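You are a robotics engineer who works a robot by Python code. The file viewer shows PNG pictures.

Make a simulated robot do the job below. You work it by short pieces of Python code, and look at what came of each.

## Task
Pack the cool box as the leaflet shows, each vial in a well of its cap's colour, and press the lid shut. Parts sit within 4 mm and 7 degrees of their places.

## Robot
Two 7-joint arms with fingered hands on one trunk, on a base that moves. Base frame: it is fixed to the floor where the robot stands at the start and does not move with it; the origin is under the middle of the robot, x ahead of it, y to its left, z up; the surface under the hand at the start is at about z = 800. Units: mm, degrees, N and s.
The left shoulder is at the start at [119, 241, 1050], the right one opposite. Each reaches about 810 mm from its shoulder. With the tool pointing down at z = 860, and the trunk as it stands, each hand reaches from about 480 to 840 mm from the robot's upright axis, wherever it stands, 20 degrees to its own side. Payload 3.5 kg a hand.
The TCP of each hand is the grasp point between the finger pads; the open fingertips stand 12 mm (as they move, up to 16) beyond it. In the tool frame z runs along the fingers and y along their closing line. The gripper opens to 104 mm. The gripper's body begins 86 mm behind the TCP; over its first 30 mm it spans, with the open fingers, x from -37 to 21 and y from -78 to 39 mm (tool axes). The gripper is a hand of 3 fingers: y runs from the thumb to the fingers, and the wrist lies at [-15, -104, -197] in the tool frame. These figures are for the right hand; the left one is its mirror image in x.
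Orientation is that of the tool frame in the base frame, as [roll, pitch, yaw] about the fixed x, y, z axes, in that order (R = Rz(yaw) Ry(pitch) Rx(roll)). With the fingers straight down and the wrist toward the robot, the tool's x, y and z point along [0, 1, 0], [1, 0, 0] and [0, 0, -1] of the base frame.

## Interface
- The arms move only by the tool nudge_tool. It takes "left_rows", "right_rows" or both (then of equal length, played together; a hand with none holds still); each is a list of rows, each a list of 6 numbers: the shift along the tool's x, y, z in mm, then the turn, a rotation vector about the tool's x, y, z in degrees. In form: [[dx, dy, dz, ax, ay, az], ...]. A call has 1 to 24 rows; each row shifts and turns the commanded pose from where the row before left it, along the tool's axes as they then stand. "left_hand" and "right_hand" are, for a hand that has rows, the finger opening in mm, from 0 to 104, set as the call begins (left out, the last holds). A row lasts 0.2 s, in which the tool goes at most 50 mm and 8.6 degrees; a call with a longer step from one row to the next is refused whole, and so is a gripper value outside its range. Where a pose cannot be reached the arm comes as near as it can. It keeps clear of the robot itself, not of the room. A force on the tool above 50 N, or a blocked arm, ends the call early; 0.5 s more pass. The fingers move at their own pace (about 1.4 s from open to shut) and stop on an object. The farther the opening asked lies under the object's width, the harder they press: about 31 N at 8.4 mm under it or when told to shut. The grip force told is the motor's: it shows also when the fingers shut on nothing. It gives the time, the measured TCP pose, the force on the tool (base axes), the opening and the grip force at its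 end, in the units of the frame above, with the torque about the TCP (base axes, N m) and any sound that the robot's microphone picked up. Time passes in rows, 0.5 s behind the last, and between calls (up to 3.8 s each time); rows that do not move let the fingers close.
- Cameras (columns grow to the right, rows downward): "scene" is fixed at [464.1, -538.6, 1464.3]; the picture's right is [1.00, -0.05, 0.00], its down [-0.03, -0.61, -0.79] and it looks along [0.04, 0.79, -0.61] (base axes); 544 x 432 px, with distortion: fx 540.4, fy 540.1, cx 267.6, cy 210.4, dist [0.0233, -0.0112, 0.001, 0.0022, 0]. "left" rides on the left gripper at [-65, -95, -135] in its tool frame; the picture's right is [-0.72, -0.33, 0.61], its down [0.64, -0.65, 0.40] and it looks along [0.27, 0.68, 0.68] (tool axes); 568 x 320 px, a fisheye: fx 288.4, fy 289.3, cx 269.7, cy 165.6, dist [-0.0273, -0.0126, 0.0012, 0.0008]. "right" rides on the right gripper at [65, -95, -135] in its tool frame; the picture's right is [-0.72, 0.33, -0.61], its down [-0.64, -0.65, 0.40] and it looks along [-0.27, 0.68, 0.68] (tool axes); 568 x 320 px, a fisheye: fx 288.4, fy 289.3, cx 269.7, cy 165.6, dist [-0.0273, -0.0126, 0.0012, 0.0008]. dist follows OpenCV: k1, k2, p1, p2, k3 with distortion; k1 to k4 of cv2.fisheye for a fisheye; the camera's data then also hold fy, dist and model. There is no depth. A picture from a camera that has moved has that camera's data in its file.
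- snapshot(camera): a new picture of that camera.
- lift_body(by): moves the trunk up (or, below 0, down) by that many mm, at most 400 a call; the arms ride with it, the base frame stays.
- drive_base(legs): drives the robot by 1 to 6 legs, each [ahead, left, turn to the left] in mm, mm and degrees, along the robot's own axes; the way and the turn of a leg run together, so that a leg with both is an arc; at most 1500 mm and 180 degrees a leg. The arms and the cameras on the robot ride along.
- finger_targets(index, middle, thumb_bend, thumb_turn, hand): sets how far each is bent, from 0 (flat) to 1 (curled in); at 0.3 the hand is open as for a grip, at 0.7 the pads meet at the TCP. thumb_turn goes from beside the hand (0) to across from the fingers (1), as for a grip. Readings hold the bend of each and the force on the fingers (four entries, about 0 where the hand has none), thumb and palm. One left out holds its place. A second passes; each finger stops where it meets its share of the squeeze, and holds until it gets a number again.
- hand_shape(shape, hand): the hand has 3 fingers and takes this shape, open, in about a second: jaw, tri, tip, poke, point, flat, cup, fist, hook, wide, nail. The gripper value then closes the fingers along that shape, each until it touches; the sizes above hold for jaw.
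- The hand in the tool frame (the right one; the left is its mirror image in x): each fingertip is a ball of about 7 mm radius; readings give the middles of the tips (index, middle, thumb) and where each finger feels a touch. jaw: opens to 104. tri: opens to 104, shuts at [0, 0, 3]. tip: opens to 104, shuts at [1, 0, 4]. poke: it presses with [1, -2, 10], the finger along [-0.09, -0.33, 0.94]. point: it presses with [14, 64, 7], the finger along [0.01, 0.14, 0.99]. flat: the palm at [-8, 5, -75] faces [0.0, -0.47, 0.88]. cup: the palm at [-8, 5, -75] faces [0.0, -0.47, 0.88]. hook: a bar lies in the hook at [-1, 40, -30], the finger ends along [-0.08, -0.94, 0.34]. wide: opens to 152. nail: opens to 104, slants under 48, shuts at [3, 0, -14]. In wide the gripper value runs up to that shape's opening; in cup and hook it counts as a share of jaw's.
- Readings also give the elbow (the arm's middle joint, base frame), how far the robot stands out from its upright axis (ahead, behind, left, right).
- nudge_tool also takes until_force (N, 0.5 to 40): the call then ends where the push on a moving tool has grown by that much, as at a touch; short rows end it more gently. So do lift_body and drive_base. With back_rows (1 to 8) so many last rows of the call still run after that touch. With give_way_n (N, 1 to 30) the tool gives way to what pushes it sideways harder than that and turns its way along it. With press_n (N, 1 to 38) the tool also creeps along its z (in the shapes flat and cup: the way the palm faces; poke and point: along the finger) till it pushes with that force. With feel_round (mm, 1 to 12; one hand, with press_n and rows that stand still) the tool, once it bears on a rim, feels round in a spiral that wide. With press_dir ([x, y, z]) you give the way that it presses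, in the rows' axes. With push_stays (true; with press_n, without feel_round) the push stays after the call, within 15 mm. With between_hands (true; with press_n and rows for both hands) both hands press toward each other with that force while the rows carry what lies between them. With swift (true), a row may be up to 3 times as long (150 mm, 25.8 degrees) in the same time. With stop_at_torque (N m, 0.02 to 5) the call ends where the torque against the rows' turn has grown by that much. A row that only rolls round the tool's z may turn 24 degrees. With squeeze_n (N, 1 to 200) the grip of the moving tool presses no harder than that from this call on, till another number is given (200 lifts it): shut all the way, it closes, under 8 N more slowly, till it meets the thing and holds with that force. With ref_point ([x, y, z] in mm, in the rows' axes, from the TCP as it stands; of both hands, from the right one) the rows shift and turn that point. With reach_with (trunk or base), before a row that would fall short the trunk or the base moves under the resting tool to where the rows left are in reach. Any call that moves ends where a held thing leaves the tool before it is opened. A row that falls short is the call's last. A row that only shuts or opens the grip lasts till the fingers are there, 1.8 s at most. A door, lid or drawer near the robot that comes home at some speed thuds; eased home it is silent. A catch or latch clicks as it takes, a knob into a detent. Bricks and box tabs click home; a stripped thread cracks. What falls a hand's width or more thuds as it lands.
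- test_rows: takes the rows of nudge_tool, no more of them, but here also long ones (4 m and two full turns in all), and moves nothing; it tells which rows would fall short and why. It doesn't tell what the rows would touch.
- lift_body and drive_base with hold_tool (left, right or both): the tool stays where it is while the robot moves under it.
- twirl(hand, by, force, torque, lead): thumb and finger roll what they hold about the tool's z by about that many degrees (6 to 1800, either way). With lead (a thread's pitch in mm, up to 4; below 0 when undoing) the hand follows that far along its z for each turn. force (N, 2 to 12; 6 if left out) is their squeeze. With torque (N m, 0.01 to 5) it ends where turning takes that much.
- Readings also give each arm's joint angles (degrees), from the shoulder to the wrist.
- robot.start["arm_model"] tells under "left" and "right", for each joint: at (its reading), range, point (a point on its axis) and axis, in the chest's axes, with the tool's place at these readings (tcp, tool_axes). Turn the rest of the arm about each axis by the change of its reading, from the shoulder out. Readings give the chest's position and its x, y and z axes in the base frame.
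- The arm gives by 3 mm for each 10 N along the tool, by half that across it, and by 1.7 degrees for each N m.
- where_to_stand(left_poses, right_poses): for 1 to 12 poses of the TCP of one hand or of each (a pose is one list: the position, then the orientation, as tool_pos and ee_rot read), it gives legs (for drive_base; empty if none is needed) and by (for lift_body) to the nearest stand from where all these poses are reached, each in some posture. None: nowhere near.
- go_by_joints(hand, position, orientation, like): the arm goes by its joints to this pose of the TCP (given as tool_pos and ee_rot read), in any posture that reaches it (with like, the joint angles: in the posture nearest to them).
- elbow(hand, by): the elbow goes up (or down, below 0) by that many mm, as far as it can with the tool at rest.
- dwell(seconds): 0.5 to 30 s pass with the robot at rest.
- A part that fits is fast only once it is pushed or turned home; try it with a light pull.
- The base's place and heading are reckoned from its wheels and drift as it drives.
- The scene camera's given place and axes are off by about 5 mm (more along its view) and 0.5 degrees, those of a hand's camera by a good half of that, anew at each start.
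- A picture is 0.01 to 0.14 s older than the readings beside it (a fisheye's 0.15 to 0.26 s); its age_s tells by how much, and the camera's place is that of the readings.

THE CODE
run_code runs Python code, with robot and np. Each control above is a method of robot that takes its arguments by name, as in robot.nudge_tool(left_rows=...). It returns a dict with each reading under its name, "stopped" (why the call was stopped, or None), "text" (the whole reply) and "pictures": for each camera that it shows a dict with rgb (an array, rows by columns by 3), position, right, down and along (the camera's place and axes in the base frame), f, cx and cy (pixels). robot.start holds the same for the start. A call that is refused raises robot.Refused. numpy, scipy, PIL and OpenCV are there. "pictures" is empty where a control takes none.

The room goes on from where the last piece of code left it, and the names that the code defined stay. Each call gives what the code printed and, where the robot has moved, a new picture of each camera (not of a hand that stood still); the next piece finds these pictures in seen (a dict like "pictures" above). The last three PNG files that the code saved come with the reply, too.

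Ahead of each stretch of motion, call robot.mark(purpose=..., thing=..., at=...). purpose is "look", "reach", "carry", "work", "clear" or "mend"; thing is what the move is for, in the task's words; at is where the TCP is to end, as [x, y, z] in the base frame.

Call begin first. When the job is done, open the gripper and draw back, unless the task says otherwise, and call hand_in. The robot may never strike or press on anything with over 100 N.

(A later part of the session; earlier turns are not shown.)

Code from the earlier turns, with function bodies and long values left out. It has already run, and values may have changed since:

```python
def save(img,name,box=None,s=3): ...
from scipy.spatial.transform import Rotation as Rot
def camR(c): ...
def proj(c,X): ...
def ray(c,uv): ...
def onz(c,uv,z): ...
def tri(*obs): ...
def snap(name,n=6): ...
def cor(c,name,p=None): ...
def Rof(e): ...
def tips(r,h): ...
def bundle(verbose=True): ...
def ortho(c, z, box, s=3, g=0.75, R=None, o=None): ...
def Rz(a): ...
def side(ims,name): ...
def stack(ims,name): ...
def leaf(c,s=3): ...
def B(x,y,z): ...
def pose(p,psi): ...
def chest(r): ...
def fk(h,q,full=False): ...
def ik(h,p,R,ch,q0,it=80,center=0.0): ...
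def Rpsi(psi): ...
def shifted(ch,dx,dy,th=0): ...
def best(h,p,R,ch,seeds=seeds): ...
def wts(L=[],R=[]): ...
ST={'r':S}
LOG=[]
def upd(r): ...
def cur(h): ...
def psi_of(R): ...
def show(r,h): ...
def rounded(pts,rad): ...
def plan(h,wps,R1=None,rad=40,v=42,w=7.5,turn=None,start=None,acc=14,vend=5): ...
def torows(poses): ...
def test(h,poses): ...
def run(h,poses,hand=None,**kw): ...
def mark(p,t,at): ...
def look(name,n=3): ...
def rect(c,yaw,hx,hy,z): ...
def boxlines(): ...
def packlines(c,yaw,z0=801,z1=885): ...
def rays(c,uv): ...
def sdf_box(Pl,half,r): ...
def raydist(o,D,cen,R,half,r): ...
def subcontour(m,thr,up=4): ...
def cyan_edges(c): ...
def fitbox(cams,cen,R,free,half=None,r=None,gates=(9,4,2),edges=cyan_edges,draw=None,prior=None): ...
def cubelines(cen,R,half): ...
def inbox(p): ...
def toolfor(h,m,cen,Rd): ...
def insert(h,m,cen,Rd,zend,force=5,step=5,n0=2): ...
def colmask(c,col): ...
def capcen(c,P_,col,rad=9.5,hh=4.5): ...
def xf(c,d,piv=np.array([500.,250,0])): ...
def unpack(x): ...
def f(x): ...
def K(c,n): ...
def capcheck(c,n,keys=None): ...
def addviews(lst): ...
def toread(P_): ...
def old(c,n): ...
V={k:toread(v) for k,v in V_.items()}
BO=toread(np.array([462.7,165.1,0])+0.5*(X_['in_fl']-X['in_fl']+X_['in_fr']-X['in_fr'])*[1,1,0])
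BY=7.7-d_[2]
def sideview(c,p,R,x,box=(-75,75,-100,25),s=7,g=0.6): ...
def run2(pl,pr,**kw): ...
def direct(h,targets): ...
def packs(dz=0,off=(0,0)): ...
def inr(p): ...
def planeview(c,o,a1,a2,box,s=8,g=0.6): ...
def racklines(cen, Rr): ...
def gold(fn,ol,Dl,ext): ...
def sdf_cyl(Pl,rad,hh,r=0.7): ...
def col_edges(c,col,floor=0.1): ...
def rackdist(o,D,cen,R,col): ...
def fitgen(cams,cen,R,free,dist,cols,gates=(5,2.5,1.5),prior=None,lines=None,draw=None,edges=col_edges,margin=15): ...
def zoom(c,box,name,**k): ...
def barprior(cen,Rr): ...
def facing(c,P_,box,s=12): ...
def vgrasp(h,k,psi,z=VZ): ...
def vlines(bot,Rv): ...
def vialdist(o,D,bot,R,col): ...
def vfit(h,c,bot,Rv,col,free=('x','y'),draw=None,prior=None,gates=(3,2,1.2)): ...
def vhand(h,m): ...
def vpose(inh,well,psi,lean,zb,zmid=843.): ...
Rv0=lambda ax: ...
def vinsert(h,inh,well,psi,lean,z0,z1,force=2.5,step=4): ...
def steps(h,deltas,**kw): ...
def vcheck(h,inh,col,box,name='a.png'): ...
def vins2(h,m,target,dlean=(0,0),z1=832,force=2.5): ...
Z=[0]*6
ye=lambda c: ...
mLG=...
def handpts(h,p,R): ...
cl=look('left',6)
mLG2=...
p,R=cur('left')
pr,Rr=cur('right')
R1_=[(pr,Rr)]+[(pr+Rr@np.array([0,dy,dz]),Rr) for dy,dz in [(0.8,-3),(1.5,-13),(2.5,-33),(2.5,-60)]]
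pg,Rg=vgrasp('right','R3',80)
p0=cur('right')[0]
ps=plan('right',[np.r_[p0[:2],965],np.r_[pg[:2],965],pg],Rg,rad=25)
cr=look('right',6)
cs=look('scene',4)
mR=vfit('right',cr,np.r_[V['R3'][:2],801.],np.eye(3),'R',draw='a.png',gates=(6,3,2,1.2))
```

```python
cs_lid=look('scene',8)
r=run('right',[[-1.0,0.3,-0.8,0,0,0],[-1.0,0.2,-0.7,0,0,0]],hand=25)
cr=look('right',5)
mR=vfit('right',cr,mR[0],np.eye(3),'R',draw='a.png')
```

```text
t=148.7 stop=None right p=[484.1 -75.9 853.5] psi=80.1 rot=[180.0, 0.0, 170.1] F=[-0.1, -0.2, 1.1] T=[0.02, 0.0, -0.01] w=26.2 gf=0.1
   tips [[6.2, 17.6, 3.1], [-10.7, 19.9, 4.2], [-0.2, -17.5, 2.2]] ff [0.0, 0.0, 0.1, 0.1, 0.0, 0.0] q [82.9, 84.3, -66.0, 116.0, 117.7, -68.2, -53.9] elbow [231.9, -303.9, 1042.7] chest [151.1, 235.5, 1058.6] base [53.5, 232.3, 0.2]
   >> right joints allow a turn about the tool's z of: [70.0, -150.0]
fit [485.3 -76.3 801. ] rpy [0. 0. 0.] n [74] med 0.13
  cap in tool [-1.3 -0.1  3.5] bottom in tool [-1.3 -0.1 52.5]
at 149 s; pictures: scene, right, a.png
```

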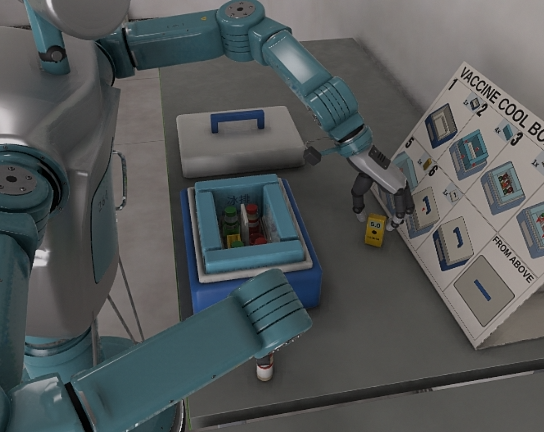

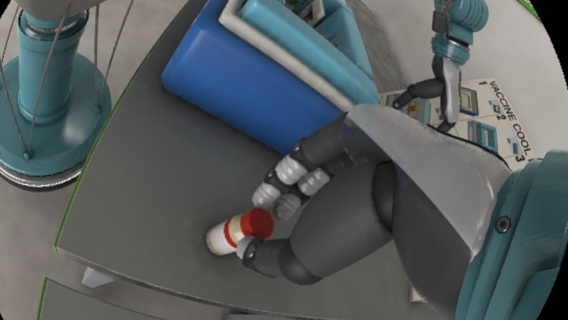

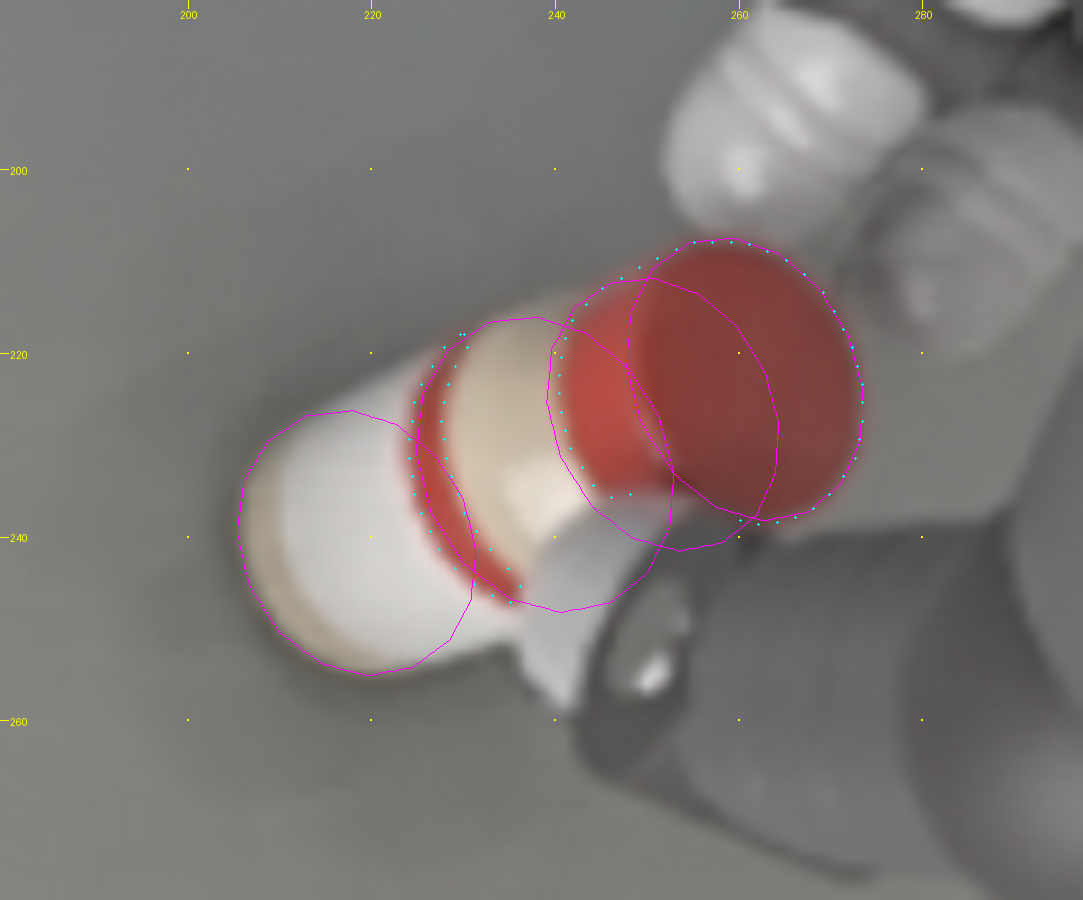

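```python
r=run('right',[[0.3,-0.8,0,0,0,0]]+[Z]*4,hand=8)
cr=look('right',5)
mR=vfit('right',cr,mR[0],np.eye(3),'R',free=('x','y','rx','ry'),draw='a.png');inR=vhand('right',mR);print(inR)
wellR3=np.array([19.7,0.0])
ptR,RtR=vpose(inR,wellR3,BY+81,0,860)
p0,R0=cur('right')
ps=plan('right',[np.r_[p0[:2],985],np.r_[ptR[:2],985],ptR],RtR,rad=35,turn=(0,2));test('right',ps)
for p,R in ps: print(np.round(inbox(p+R@inR[0])),end=' ')
```

```text
t=151.3 stop=None right p=[484.2 -76.1 853.7] psi=80.1 rot=[180.0, 0.0, 170.1] F=[-0.3, 0.9, 1.6] T=[0.01, -0.01, -0.01] w=14.3 gf=14.8
   tips [[6.9, 14.7, 4.3], [-11.6, 9.5, 3.3], [-0.5, -12.4, 2.4]] ff [9.2, 2.0, 0.0, 0.1, 9.7, 0.0] q [82.9, 84.4, -65.9, 115.9, 117.8, -68.3, -54.1] elbow [230.8, -302.5, 1041.5] chest [151.0, 235.6, 1058.6] base [53.5, 232.3, 0.2]
   >> right joints allow a turn about the tool's z of: [70.0, -150.0]
fit [485.4 -74.1 801. ] rpy [-0.3 -0.4  0. ] n [75] med 0.16
  cap in tool [-0.5  2.4  3.7] bottom in tool [-0.9  2.2 52.7]
(array([-0.9,  2.2, 52.7]), array([ 0.,  0., -1.]))
13 rows: every row is in reach
right fingertips at the last pose, as now bent (base frame): [[474.0, 177.0, 910.0], [492.0, 171.0, 911.0], [482.0, 149.0, 912.0]]
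[  -9. -239.  801.] [  -9. -239.  814.] [  -9. -238.  841.] [ -10. -238.  880.] [  -9. -232.  921.] [  -4. -193.  932.] [   1. -152.  932.] [   6. -110.  932.] [ 11. -69. 932.] [ 16. -28. 932.] [ 19.  -2. 912.] [ 20.  -0. 887.] [ 20.  -0. 869.] [ 20.  -0. 860.]
at 151 s; pictures: scene, right, a.png
```

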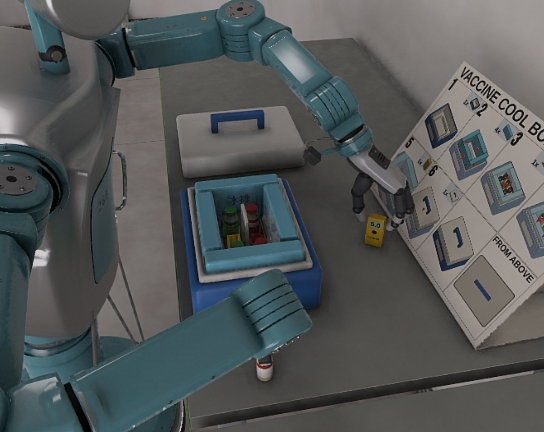

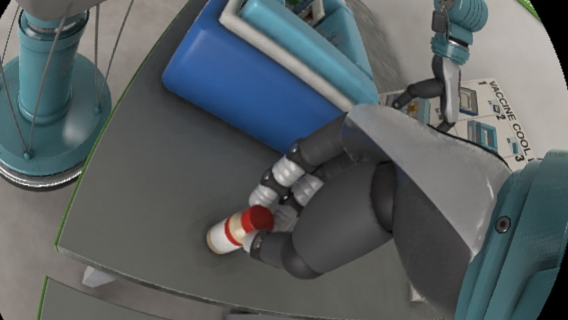

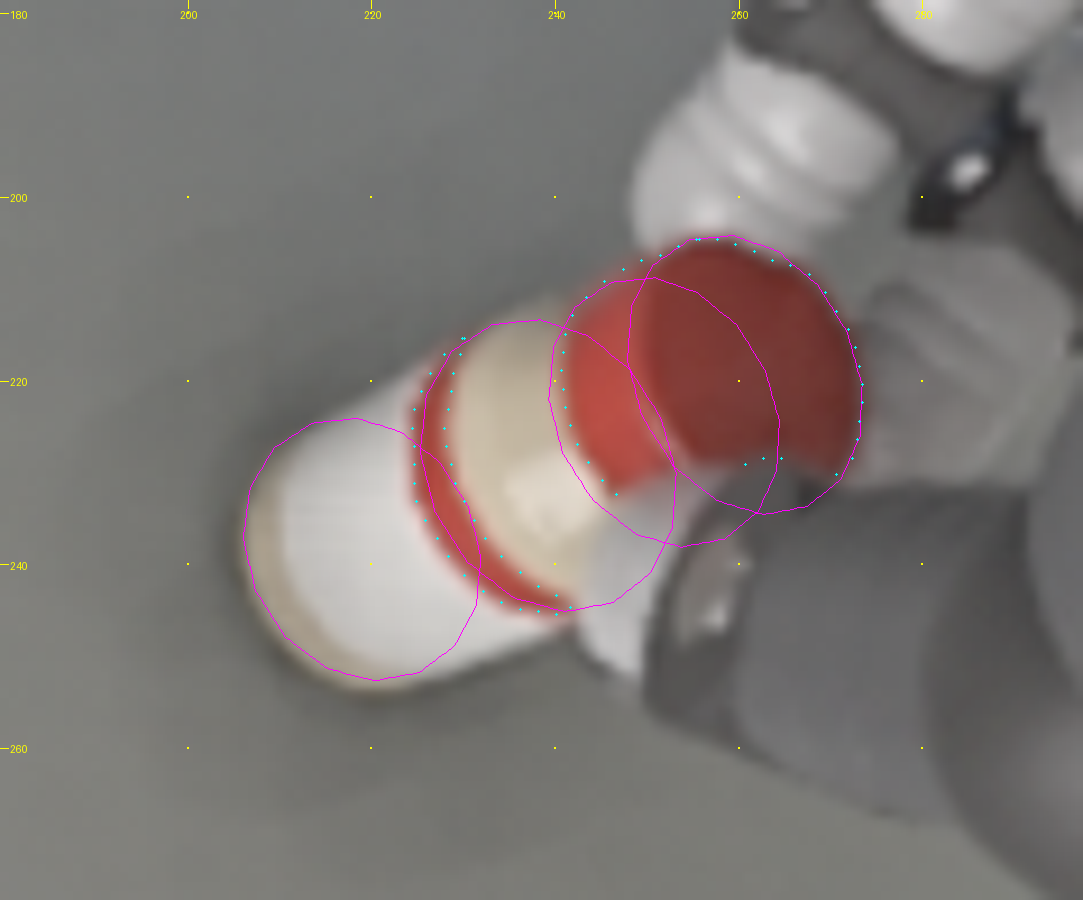

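```python
mark('carry','red vial',ptR)
r=run('right',torows(ps)+[Z]*3)
mR,cr=vcheck('right',inR,'R',(-15,55,-35,35))
```

```text
t=154.7 stop=None right p=[481.  161.9 915.8] psi=88.9 rot=[179.8, -0.4, 178.9] F=[0.7, 0.6, -1.7] T=[0.01, -0.02, -0.01] w=12.1 gf=14.7
   tips [[7.1, 15.5, 3.4], [-10.5, 7.5, 3.1], [0.9, -11.9, 1.8]] ff [11.8, 1.2, 0.0, 0.1, 12.4, 0.0] q [101.7, 45.2, -72.6, 121.4, 103.2, -67.4, -12.8] elbow [406.4, -198.2, 1043.1] chest [151.4, 233.7, 1057.9] base [53.5, 232.3, 0.2]
   >> right joints allow a turn about the tool's z of: [170.0, -110.0]
fit [480.4 164.8 863.1] rpy [ 0.6 -1.2 -0. ] n [57] med 0.14
  cap in tool [1.6 2.3 3.7] bottom in tool [ 0.3  2.7 52.7]
  foot [ 18.6  -1.3 863.1] lean [-1.3 -0.4 57.3] cam [ -58.6  -86.7 1049.3]
at 155 s; pictures: scene, right, a.png
```

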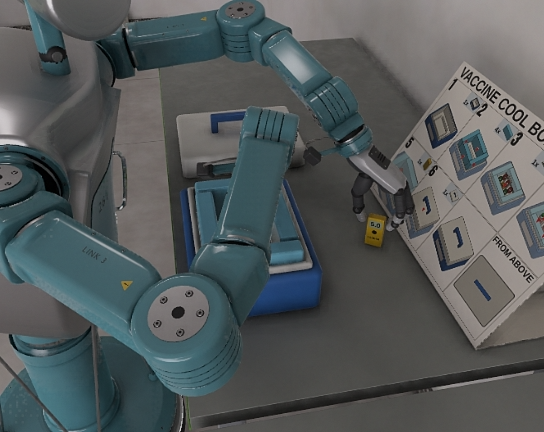

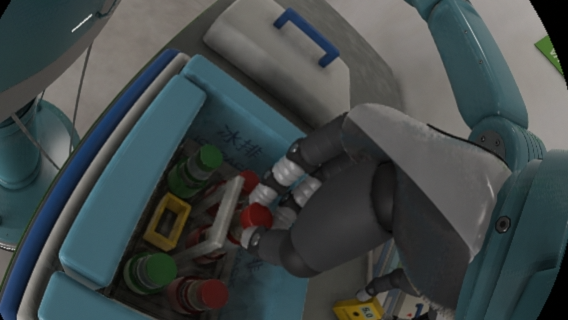

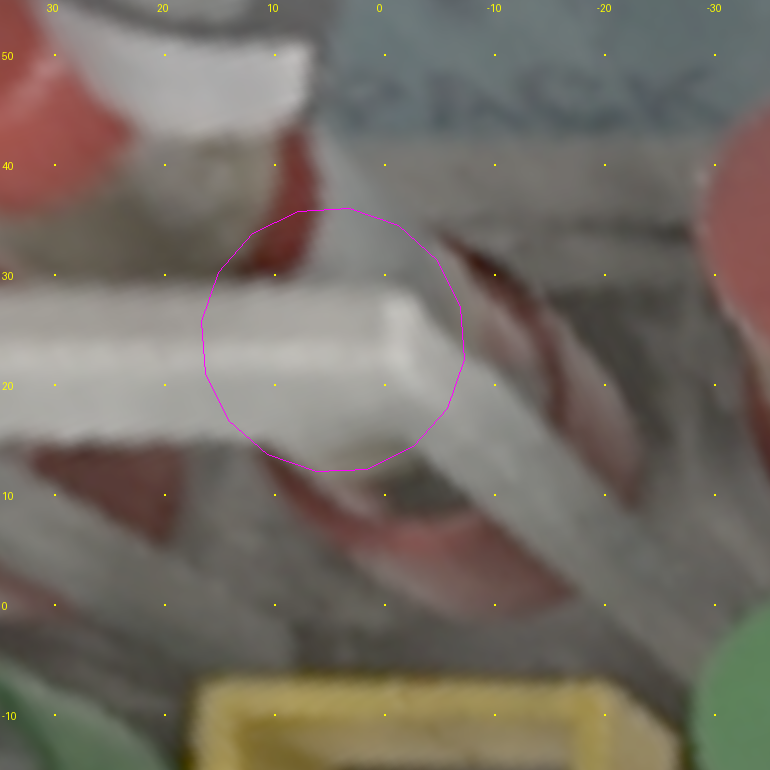

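```python
r=vins2('right',mR,(19.9,-2.0),dlean=(1.8,0.4),z1=831)
```

```text
t=157.2 stop=None right p=[483.4 161.2 883.7] psi=88.9 rot=[-179.8, -1.6, 178.9] F=[-2.0, 0.2, 1.0] T=[0.05, -0.09, 0.0] w=11.6 gf=11.2
   tips [[5.2, 17.1, 3.7], [-10.6, 7.7, 3.9], [0.2, -11.5, 2.8]] ff [10.8, 3.6, 0.0, 0.0, 10.3, 0.0] q [97.7, 45.0, -74.7, 120.7, 100.1, -65.6, -14.6] elbow [407.2, -201.7, 1025.0] chest [151.4, 233.7, 1057.9] base [53.5, 232.3, 0.2]
   >> right joints allow a turn about the tool's z of: [170.0, -80.0]
  foot [ 19.8  -2.5 831. ]
at 157 s; pictures: scene, right
```

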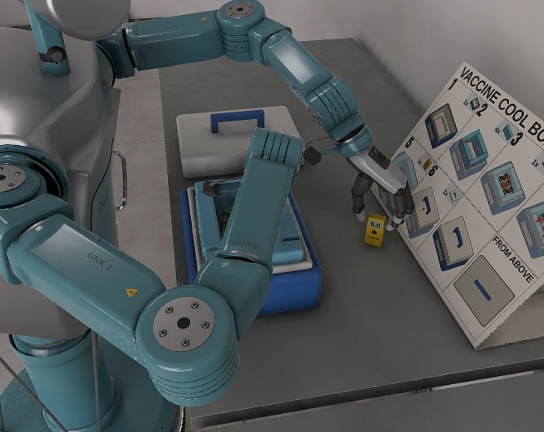

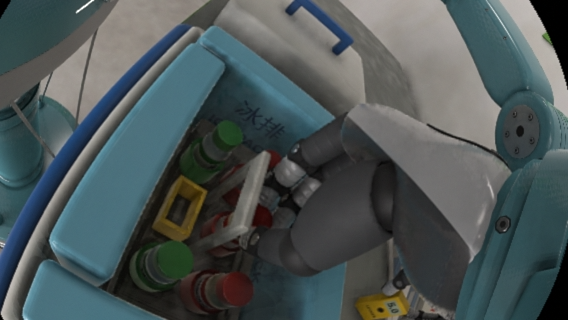

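```python
mark('clear','red vial',cur('right')[0]+[0,0,70])
r=run2([[-0.7,0.8,0,0,0,0]]+[Z]*4,[[0.6,0,1.5,0,0,0]],left_hand=20,right_hand=23)
cl=look('left',6);cr=look('right',5)
mLG3=fitbox([K(cl,'left')],mLG2[0],mLG2[1],['x','y','rz','rx','ry'],half=(15,7.6,30.1),r=2,gates=(3,2,1.2),edges=ye,draw='b.png')
p,R=cur('left');print('logger in tool',R.T@(mLG3[0]-p),psi_of(R))
ortho(K(cr,'right'),850,(-50,40,-50,50),9,R=Rz(BY),o=BO,g=0.55).save('a.png')
```

```text
t=158.8 stop=None left p=[692.2 191.9 858.5] psi=-25.8 rot=[-179.8, -0.1, 64.2] F=[-0.7, 0.5, 1.9] T=[-0.01, -0.06, 0.03] w=22.4 gf=8.3
   tips [[-6.0, 12.2, 2.1], [12.4, 24.2, 4.1], [-1.6, -14.6, 1.5]] ff [2.2, 8.1, 0.0, 0.0, 6.8, 0.1] q [115.1, 8.4, -102.8, 76.8, 73.0, -55.0, 51.6] elbow [467.6, 491.4, 1090.3] chest [151.2, 233.7, 1057.9] base [53.5, 232.3, 0.2]
   >> left joints allow a turn about the tool's z of: [70.0, -70.0]
   >> right joints allow a turn about the tool's z of: [170.0, -70.0]
t=158.8 stop=None right p=[483.1 162.5 882.2] psi=88.9 rot=[-179.8, -2.0, 178.9] F=[-2.1, -0.1, 0.0] T=[0.03, -0.06, 0.09] w=21.2 gf=0.1
   tips [[7.0, 18.7, 4.1], [-10.9, 14.9, 4.7], [0.6, -18.1, 2.0]] ff [0.1, 2.5, 0.1, 0.0, 0.0, 0.0] q [97.4, 45.0, -74.7, 120.5, 100.5, -65.6, -14.9] elbow [402.3, -199.0, 1024.4] chest [151.2, 233.7, 1057.9] base [53.5, 232.3, 0.2]
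   >> left joints allow a turn about the tool's z of: [70.0, -70.0]
   >> right joints allow a turn about the tool's z of: [170.0, -70.0]
fit [699.9 194.6 831.1] rpy [ -2.3   6.  -12.2] half [15.   7.6 30.1] n [58] med 0.14
logger in tool [ 5.7  5.9 27.4] -25.799650932909053
at 159 s; pictures: scene, right, left, b.png, a.png
```

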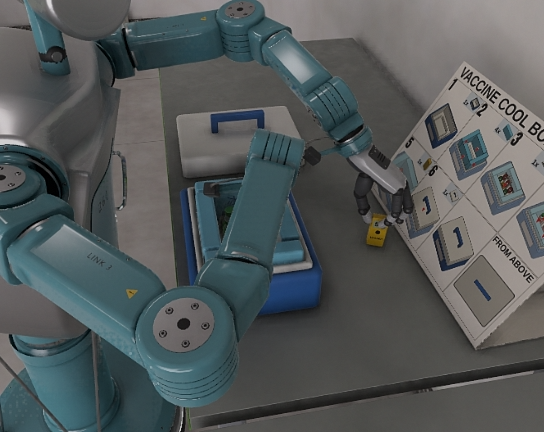

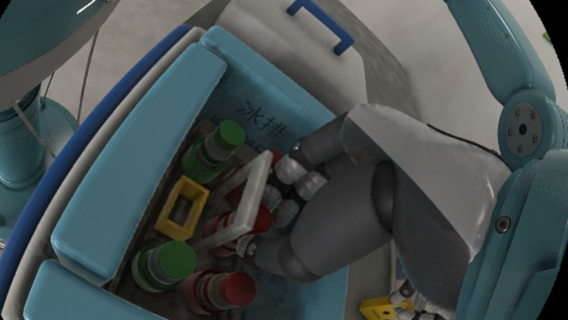

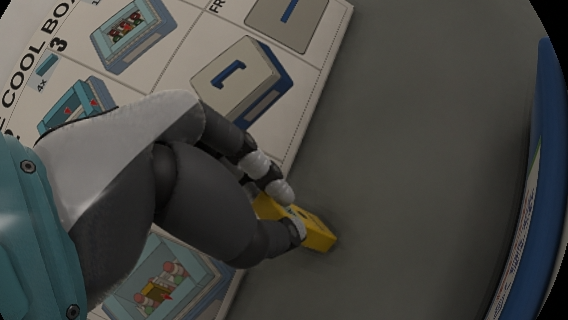

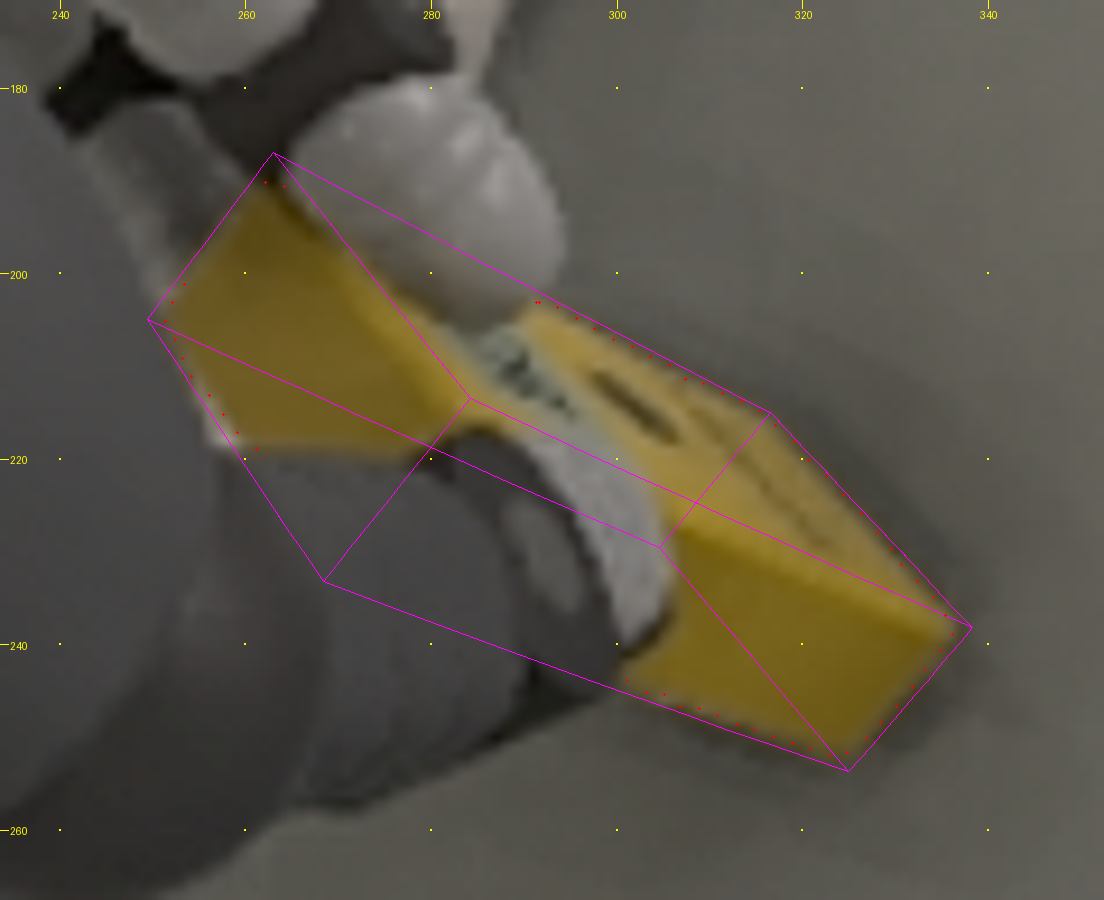

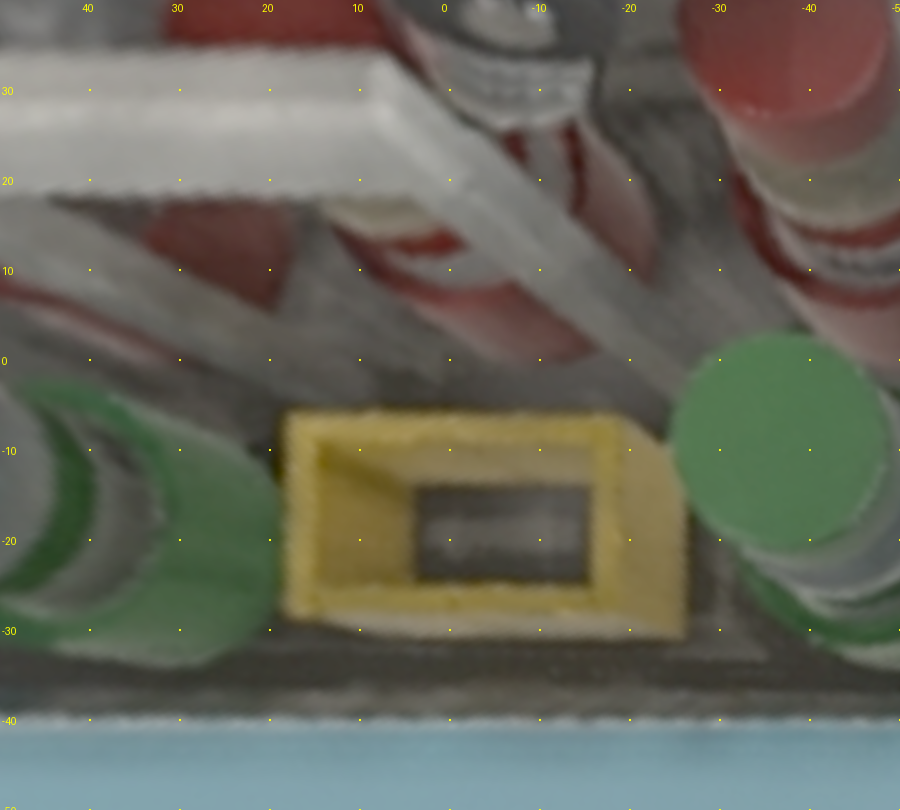

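```python
cs=look('scene',8)
mLG3=fitbox([K(cl,'left'),K(cs,'scene')],mLG3[0],mLG3[1],['x','y','z','rz','rx','ry'],half=(15,7.6,30.1),r=2,gates=(4,2.5,1.5),edges=ye,draw='a.png')
p,R=cur('left');print('logger in tool',R.T@(mLG3[0]-p),R.T@mLG3[1])
m4=fitbox([K(cl,'left')],mLG3[0],mLG3[1],['x','y','rz','rx','ry'],half=(14.8,7.4,30.1),r=2,gates=(3,2,1.2),edges=ye)
print('logger in tool',R.T@(m4[0]-p),np.round(R.T@m4[1],3).tolist())
print(ST['r']['text'] if 'text' in ST['r'] else '')
zoom(cs,(345,170,425,255),'b.png',g=0.7)
```

```text
fit [699.9 194.5 831.4] rpy [ -2.3   6.4 -12.1] half [15.   7.6 30.1] n [66, 36] med 0.16
logger in tool [ 5.7  5.9 27.1] [[ 0.2  1.   0.1]
 [ 1.  -0.2  0.1]
 [ 0.1  0.  -1. ]]
fit [700.  194.6 831.4] rpy [ -3.    7.4 -13.1] half [14.8  7.4 30.1] n [65] med 0.13
logger in tool [ 5.7  5.9 27.1] [[0.217, 0.973, 0.08], [0.968, -0.225, 0.11], [0.125, 0.054, -0.991]]
clock: 158.8
left_tool_pos: [692.2, 191.9, 858.5]
left_ee_rot: [-179.8, -0.1, 64.2]
left_wrist_force: [-0.7, 0.5, 1.9]
left_mean force: [-0.01, -0.02, 0.84]
left_ft_torque: [-0.01, -0.06, 0.03]
left_grip_width: 22.4
left_finger_force: 8.3
left_shape: jaw
left_bend: [0.69, 0.56, 0.63, 1.0]
left_finger forces: [2.2, 8.1, 0.0, 0.0, 6.8, 0.1]
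left_fingertips: [[-6.0, 12.2, 2.1], [12.4, 24.2, 4.1], [-1.6, -14.6, 1.5]]
left_touch: [[-1.6, 9.9, 1.9], [11.0, 19.8, 3.2], [0.2, -8.0, 2.0]]
left_joint angles: [115.1, 8.4, -102.8, 76.8, 73.0, -55.0, 51.6]
left_elbow: [467.6, 491.4, 1090.3]
right_tool_pos: [483.1, 162.5, 882.2]
right_ee_rot: [-179.8, -2.0, 178.9]
right_wrist_force: [-2.1, -0.1, 0.0]
right_mean force: [-1.51, -0.92, 0.16]
right_ft_torque: [0.03, -0.06, 0.09]
right_grip_width: 21.2
right_finger_force: 0.1
right_shape: jaw
right_bend: [0.61, 0.64, 0.61, 1.0]
right_finger forces: [0.1, 2.5, 0.1, 0.0, 0.0, 0.0]
right_fingertips: [[7.0, 18.7, 4.1], [-10.9, 14.9, 4.7], [0.6, -18.1, 2.0]]
right_touch: [-, [-17.6, 39.9, -22.9], -]
right_joint angles: [97.4, 45.0, -74.7, 120.5, 100.5, -65.6, -14.9]
right_elbow: [402.3, -199.0, 1024.4]
left joints allow a turn about the tool's z of: [70.0, -70.0]
right joints allow a turn about the tool's z of: [170.0, -70.0]
trunk travel left (down, up): [-150.0, 604.0]
robot x, y, heading: [53.5, 232.3, 0.2]
stands out: [704.0, 240.0, 324.0, 502.0]
chest position: [151.2, 233.7, 1057.9]
chest axes: [[0.9612, 0.0039, -0.2758], [-0.004, 1.0, 0.0], [0.2758, 0.0011, 0.9612]]
at 159 s; pictures: a.png, b.png
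```

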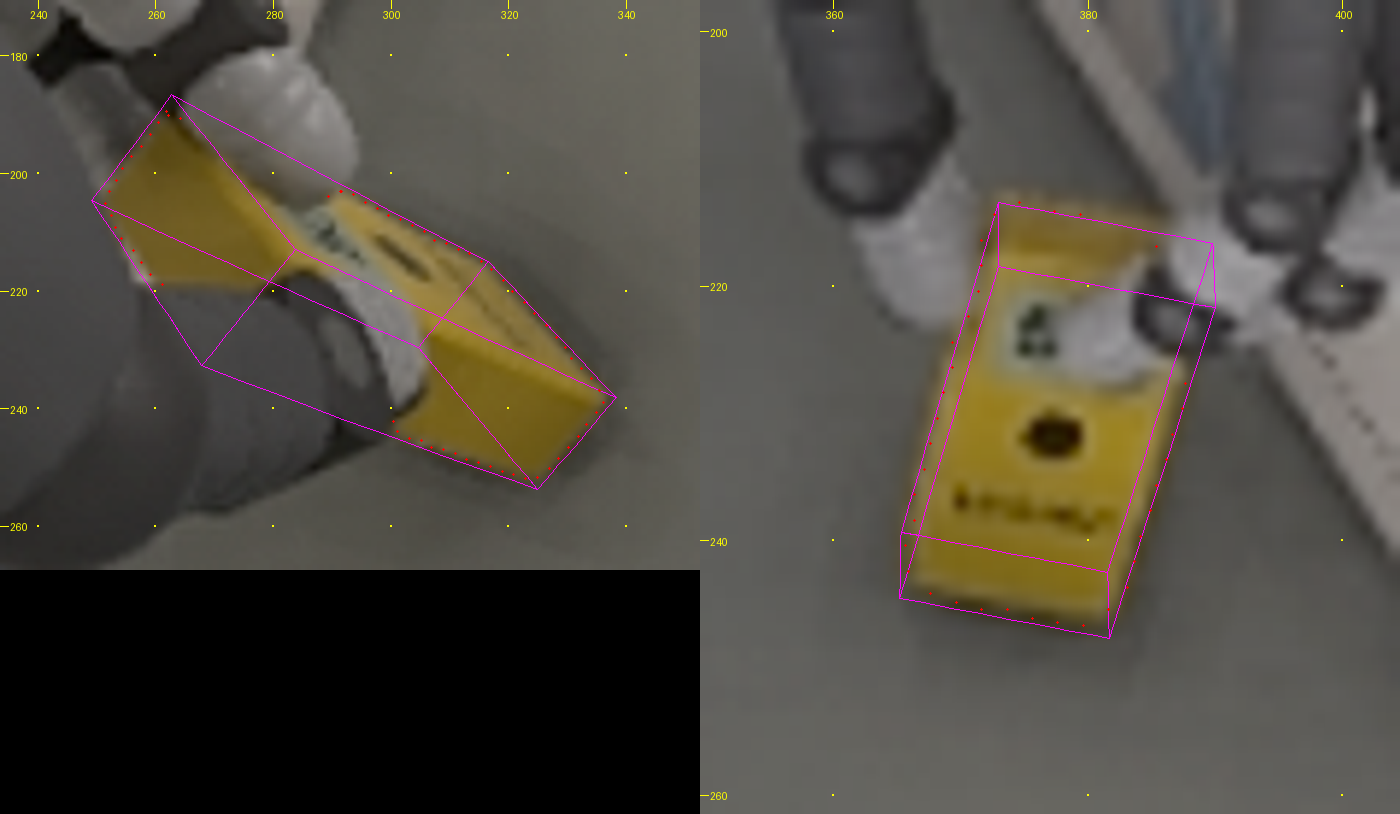

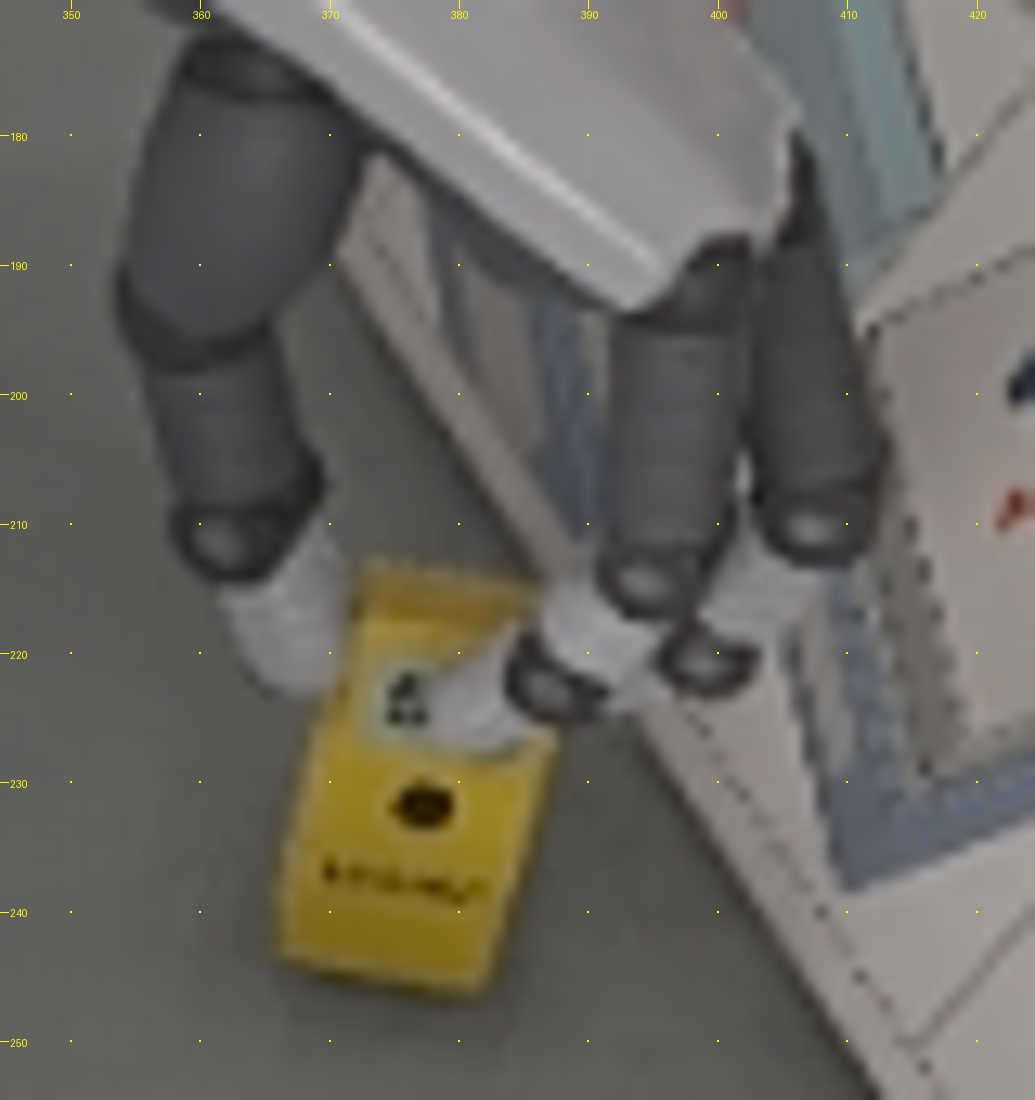

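```python
p,R=cur('left');inLG=(R.T@(mLG3[0]-p),R.T@mLG3[1])
def lgpose(inh,xy,zfoot,yaw=BY-90,lean=(0,0)):
    Rd=Rot.from_rotvec(Rz(BY)@np.radians([-lean[1],lean[0],0])).as_matrix()@Rz(yaw)
    Rt=Rd@inh[1].T;cen=B(xy[0],xy[1],zfoot)+Rd[:,2]*30
    return cen-Rt@inh[0],Rt
ptL,RtL=lgpose(inLG,(-18.5,-1),860)
print(ptL,psi_of(RtL),Rot.from_matrix(RtL).as_euler('xyz',degrees=True))
pr,Rr=cur('right')
Rr1=[(pr,Rr)]+[(pr+Rz(BY)@np.array(d,float),Rr) for d in [(-1.2,0,2),(-1.5,0,12),(-1.5,0,30),(-1,0,55)]]
park=np.array([570,-130,885.])
psR=Rr1+plan('right',[Rr1[-1][0]+[0,-5,28],np.array([540,-50,965.]),park],Rpsi(75),rad=30,start=Rr1[-1],turn=(1,3))[1:]
psL=[cur('left')]*4+plan('left',[p+[0,0,80],np.array([620,200,992.]),np.r_[ptL[:2],992],ptL],RtL,rad=35,turn=(1,3),v=36)
print(len(psL),len(psR));test('left',psL);test('right',psR)
for i in range(max(len(psL),len(psR))):
    pl_,Rl_=psL[min(i,len(psL)-1)]
    a=handpts('left',pl_,Rl_);b=handpts('right',*psR[min(i,len(psR)-1)])
    print(i,np.round(inbox(pl_+Rl_@(inLG[0]-inLG[1][:,2]*30))),np.round(b[0]),round(np.linalg.norm(a[:,None]-b[None],axis=2).min()))
```

```text
[437.1 169.1 916. ] -96.04659690005303 [174.5  -3.8  -5.7]
22 17
21 rows: every row is in reach
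left fingertips at the last pose, as now bent (base frame): [[431.0, 157.0, 913.0], [448.0, 143.0, 913.0], [439.0, 183.0, 911.0]]
16 rows: every row is in reach
right fingertips at the last pose, as now bent (base frame): [[568.0, -111.0, 879.0], [585.0, -119.0, 880.0], [565.0, -148.0, 881.0]]
0 [237.  -2. 802.] [483. 162. 882.] 99
1 [237.  -2. 802.] [482. 162. 884.] 100
2 [237.  -2. 802.] [482. 162. 894.] 97
3 [237.  -2. 802.] [482. 162. 912.] 95
4 [237.  -2. 802.] [482. 162. 937.] 98
5 [237.  -2. 814.] [483. 159. 949.] 97
6 [237.  -2. 838.] [487. 141. 964.] 90
7 [233.  -1. 871.] [496. 106. 965.] 86
8 [214.   3. 899.] [507.  68. 965.] 109
9 [192.   8. 916.] [518.  29. 965.] 158
10 [171.  10. 928.] [529.  -9. 965.] 188
11 [149.  11. 934.] [539. -47. 960.] 199
12 [127.   9. 935.] [550. -76. 939.] 215
13 [105.   7. 936.] [558. -97. 918.] 229
14 [ 82.   6. 936.] [ 564. -113.  902.] 244
15 [ 58.   4. 936.] [ 568. -124.  891.] 258
16 [ 31.   2. 936.] [ 570. -130.  885.] 270
17 [ -2.  -0. 933.] [ 570. -130.  885.] 279
18 [-18.  -1. 908.] [ 570. -130.  885.] 281
19 [-19.  -1. 884.] [ 570. -130.  885.] 280
20 [-19.  -1. 868.] [ 570. -130.  885.] 280
21 [-19.  -1. 860.] [ 570. -130.  885.] 278
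at 159 s; pictures: scene
```

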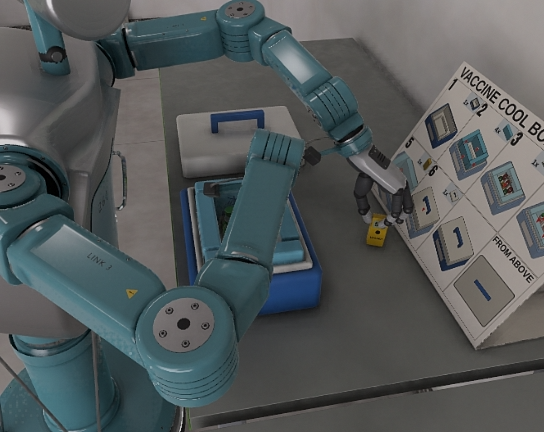

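```python
mark('clear','red vial',park)
p,R=cur('left')
psR=Rr1+plan('right',[Rr1[-1][0]+[0,-5,28],np.array([540,-50,965.]),park],Rpsi(75),rad=30,start=Rr1[-1],turn=(1,3),v=48,acc=20)[1:]
n=len(psR)
psL=[(p,R)]*(n-5)+[(p+np.array([0,0,z]),R) for z in (3,9,18,26,30)]
r=run2(psL,psR)
cl=look('left',6);cs=look('scene',6)
p,R=cur('left')
m4=fitbox([K(cl,'left'),K(cs,'scene')],p+R@inLG[0],R@inLG[1],['x','y','z','rz','rx','ry'],half=(15,7.6,30.1),r=2,gates=(4,2.5,1.5),edges=ye,draw='a.png')
print('logger in tool',R.T@(m4[0]-p),np.round(R.T@m4[1],3).tolist(),r['left_touch'])
zoom(cs,(170,150,340,330),'b.png',g=0.7)
```

```text
t=162.1 stop=None left p=[694.6 192.5 887.1] psi=-25.8 rot=[-179.8, -0.1, 64.2] F=[0.4, 0.2, 1.0] T=[-0.02, -0.01, 0.02] w=23.3 gf=12.4
   tips [[-5.0, 13.6, 2.0], [11.2, 22.9, 4.2], [-0.8, -17.5, 2.5]] ff [1.7, 10.5, 0.0, 0.0, 10.3, 0.1] q [117.3, 8.5, -100.4, 76.1, 75.8, -57.7, 49.2] elbow [467.6, 493.0, 1106.7] chest [151.5, 233.7, 1057.9] base [53.5, 232.3, 0.2]
   >> left joints allow a turn about the tool's z of: [70.0, -70.0]
   >> right joints allow a turn about the tool's z of: [210.0, -120.0]
t=162.1 stop=None right p=[ 570.1 -131.2  882.4] psi=75.0 rot=[179.7, 0.1, 165.0] F=[0.6, 0.5, -0.5] T=[-0.05, -0.02, 0.0] w=22.9 gf=0.0
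   tips [[7.0, 18.7, 4.1], [-11.3, 18.9, 4.4], [-0.2, -19.2, 3.3]] ff [0.0, 0.1, 0.1, 0.0, 0.1, 0.1] q [89.8, 73.0, -64.3, 90.5, 116.9, -80.1, -58.6] elbow [284.5, -286.2, 1030.1] chest [151.5, 233.7, 1057.9] base [53.5, 232.3, 0.2]
   >> left joints allow a turn about the tool's z of: [70.0, -70.0]
   >> right joints allow a turn about the tool's z of: [210.0, -120.0]
fit [699.9 196.8 861.2] rpy [ -1.4   2.7 -14.1] half [15.   7.6 30.1] n [66, 38] med 0.21
logger in tool [ 6.1  3.  25.9] [[0.202, 0.979, 0.035], [0.978, -0.203, 0.037], [0.044, 0.027, -0.999]] [[0.1, 11.9, 2.3], [10.7, 17.2, 4.6], [1.1, -10.9, 1.3]]
at 162 s; pictures: scene, right, left, a.png, b.png
```

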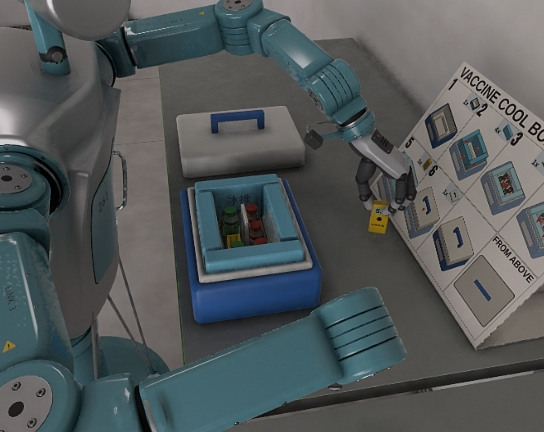

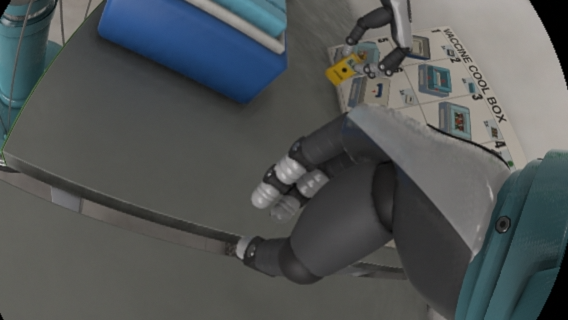

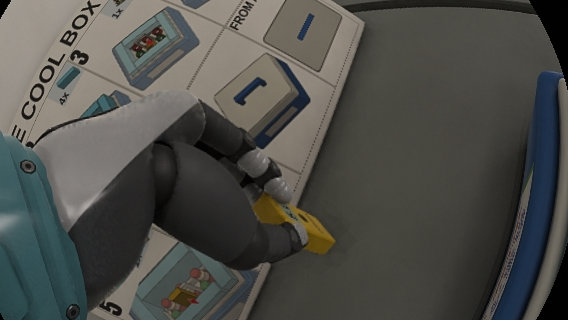

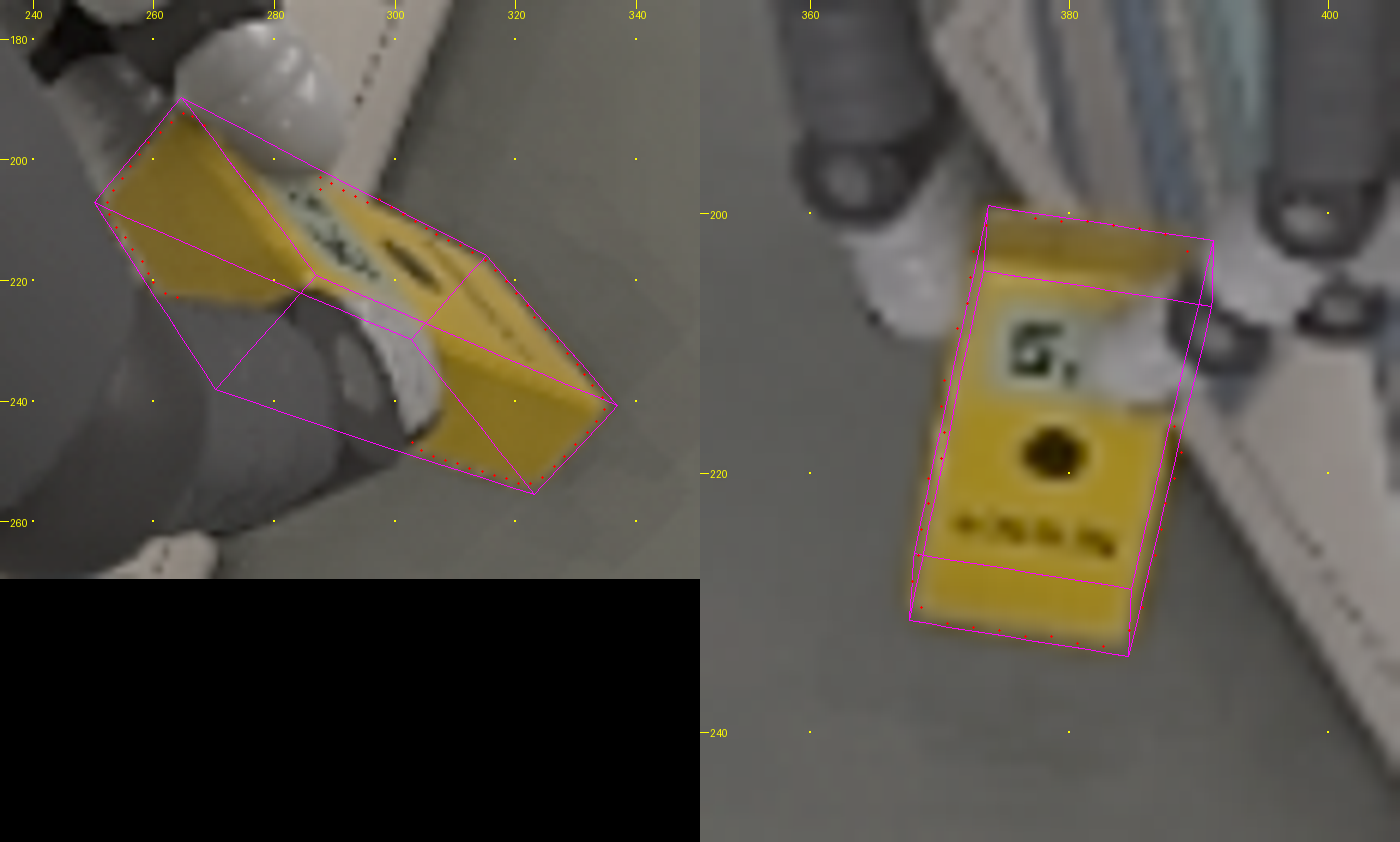

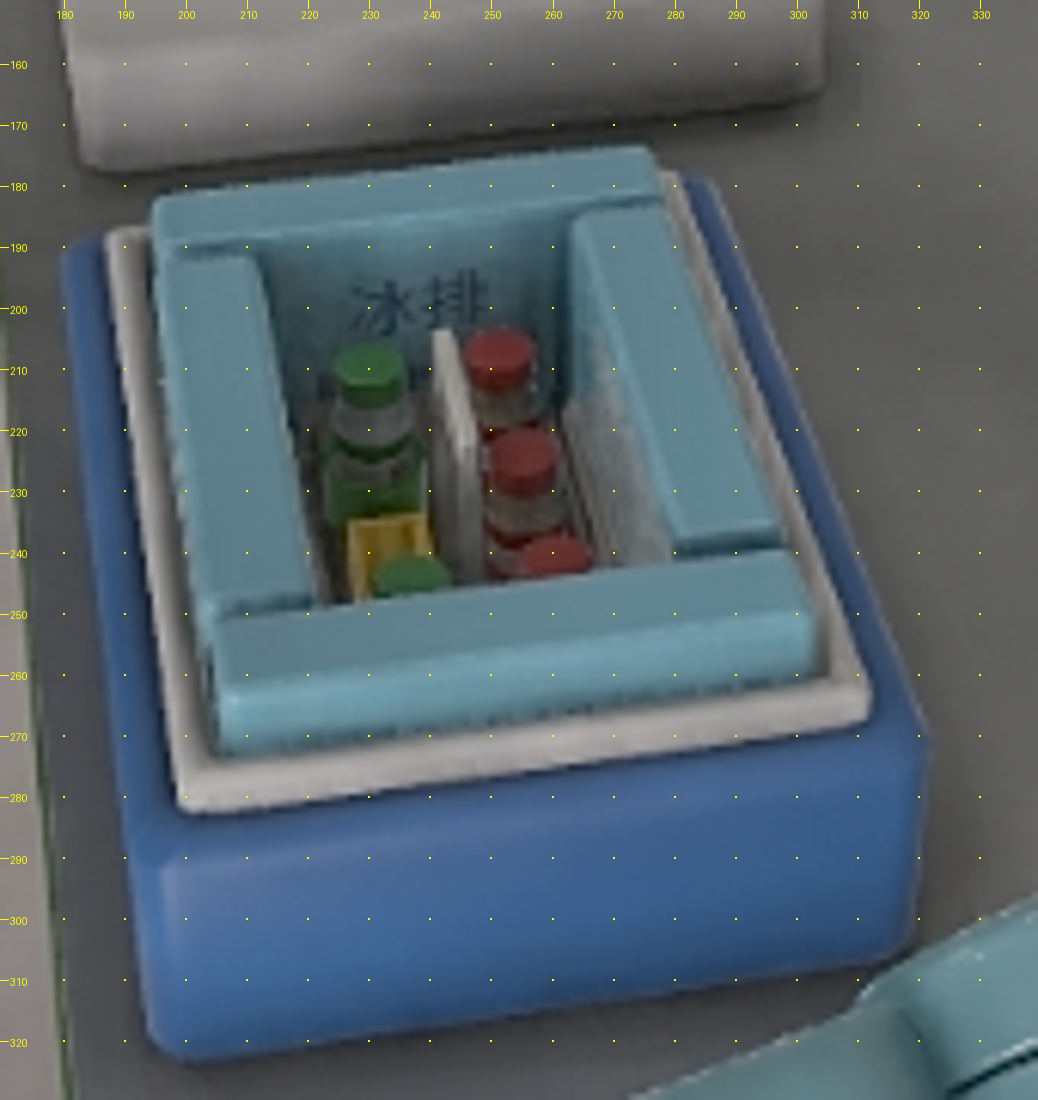

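```python
zoom(cl,(120,230,260,320),'a.png',g=0.7)
c_old=[LOG[i]['pictures']['right'] for i,r_ in enumerate(LOG) if 'pictures' in r_ and 'right' in r_['pictures'] and abs(r_['pictures']['right']['position'][0]-614)<8]
print(len(c_old));c2=dict(c_old[-1]);c2['rgb']=np.mean([c['rgb'] for c in c_old[-6:]],0).astype(np.uint8)
zoom(c2,(225,0,385,100),'b.png',g=0.7)
```

```text
(c, o, a1, a2, box, s=8, g=0.6)
21
at 162 s; pictures: a.png, b.png
```

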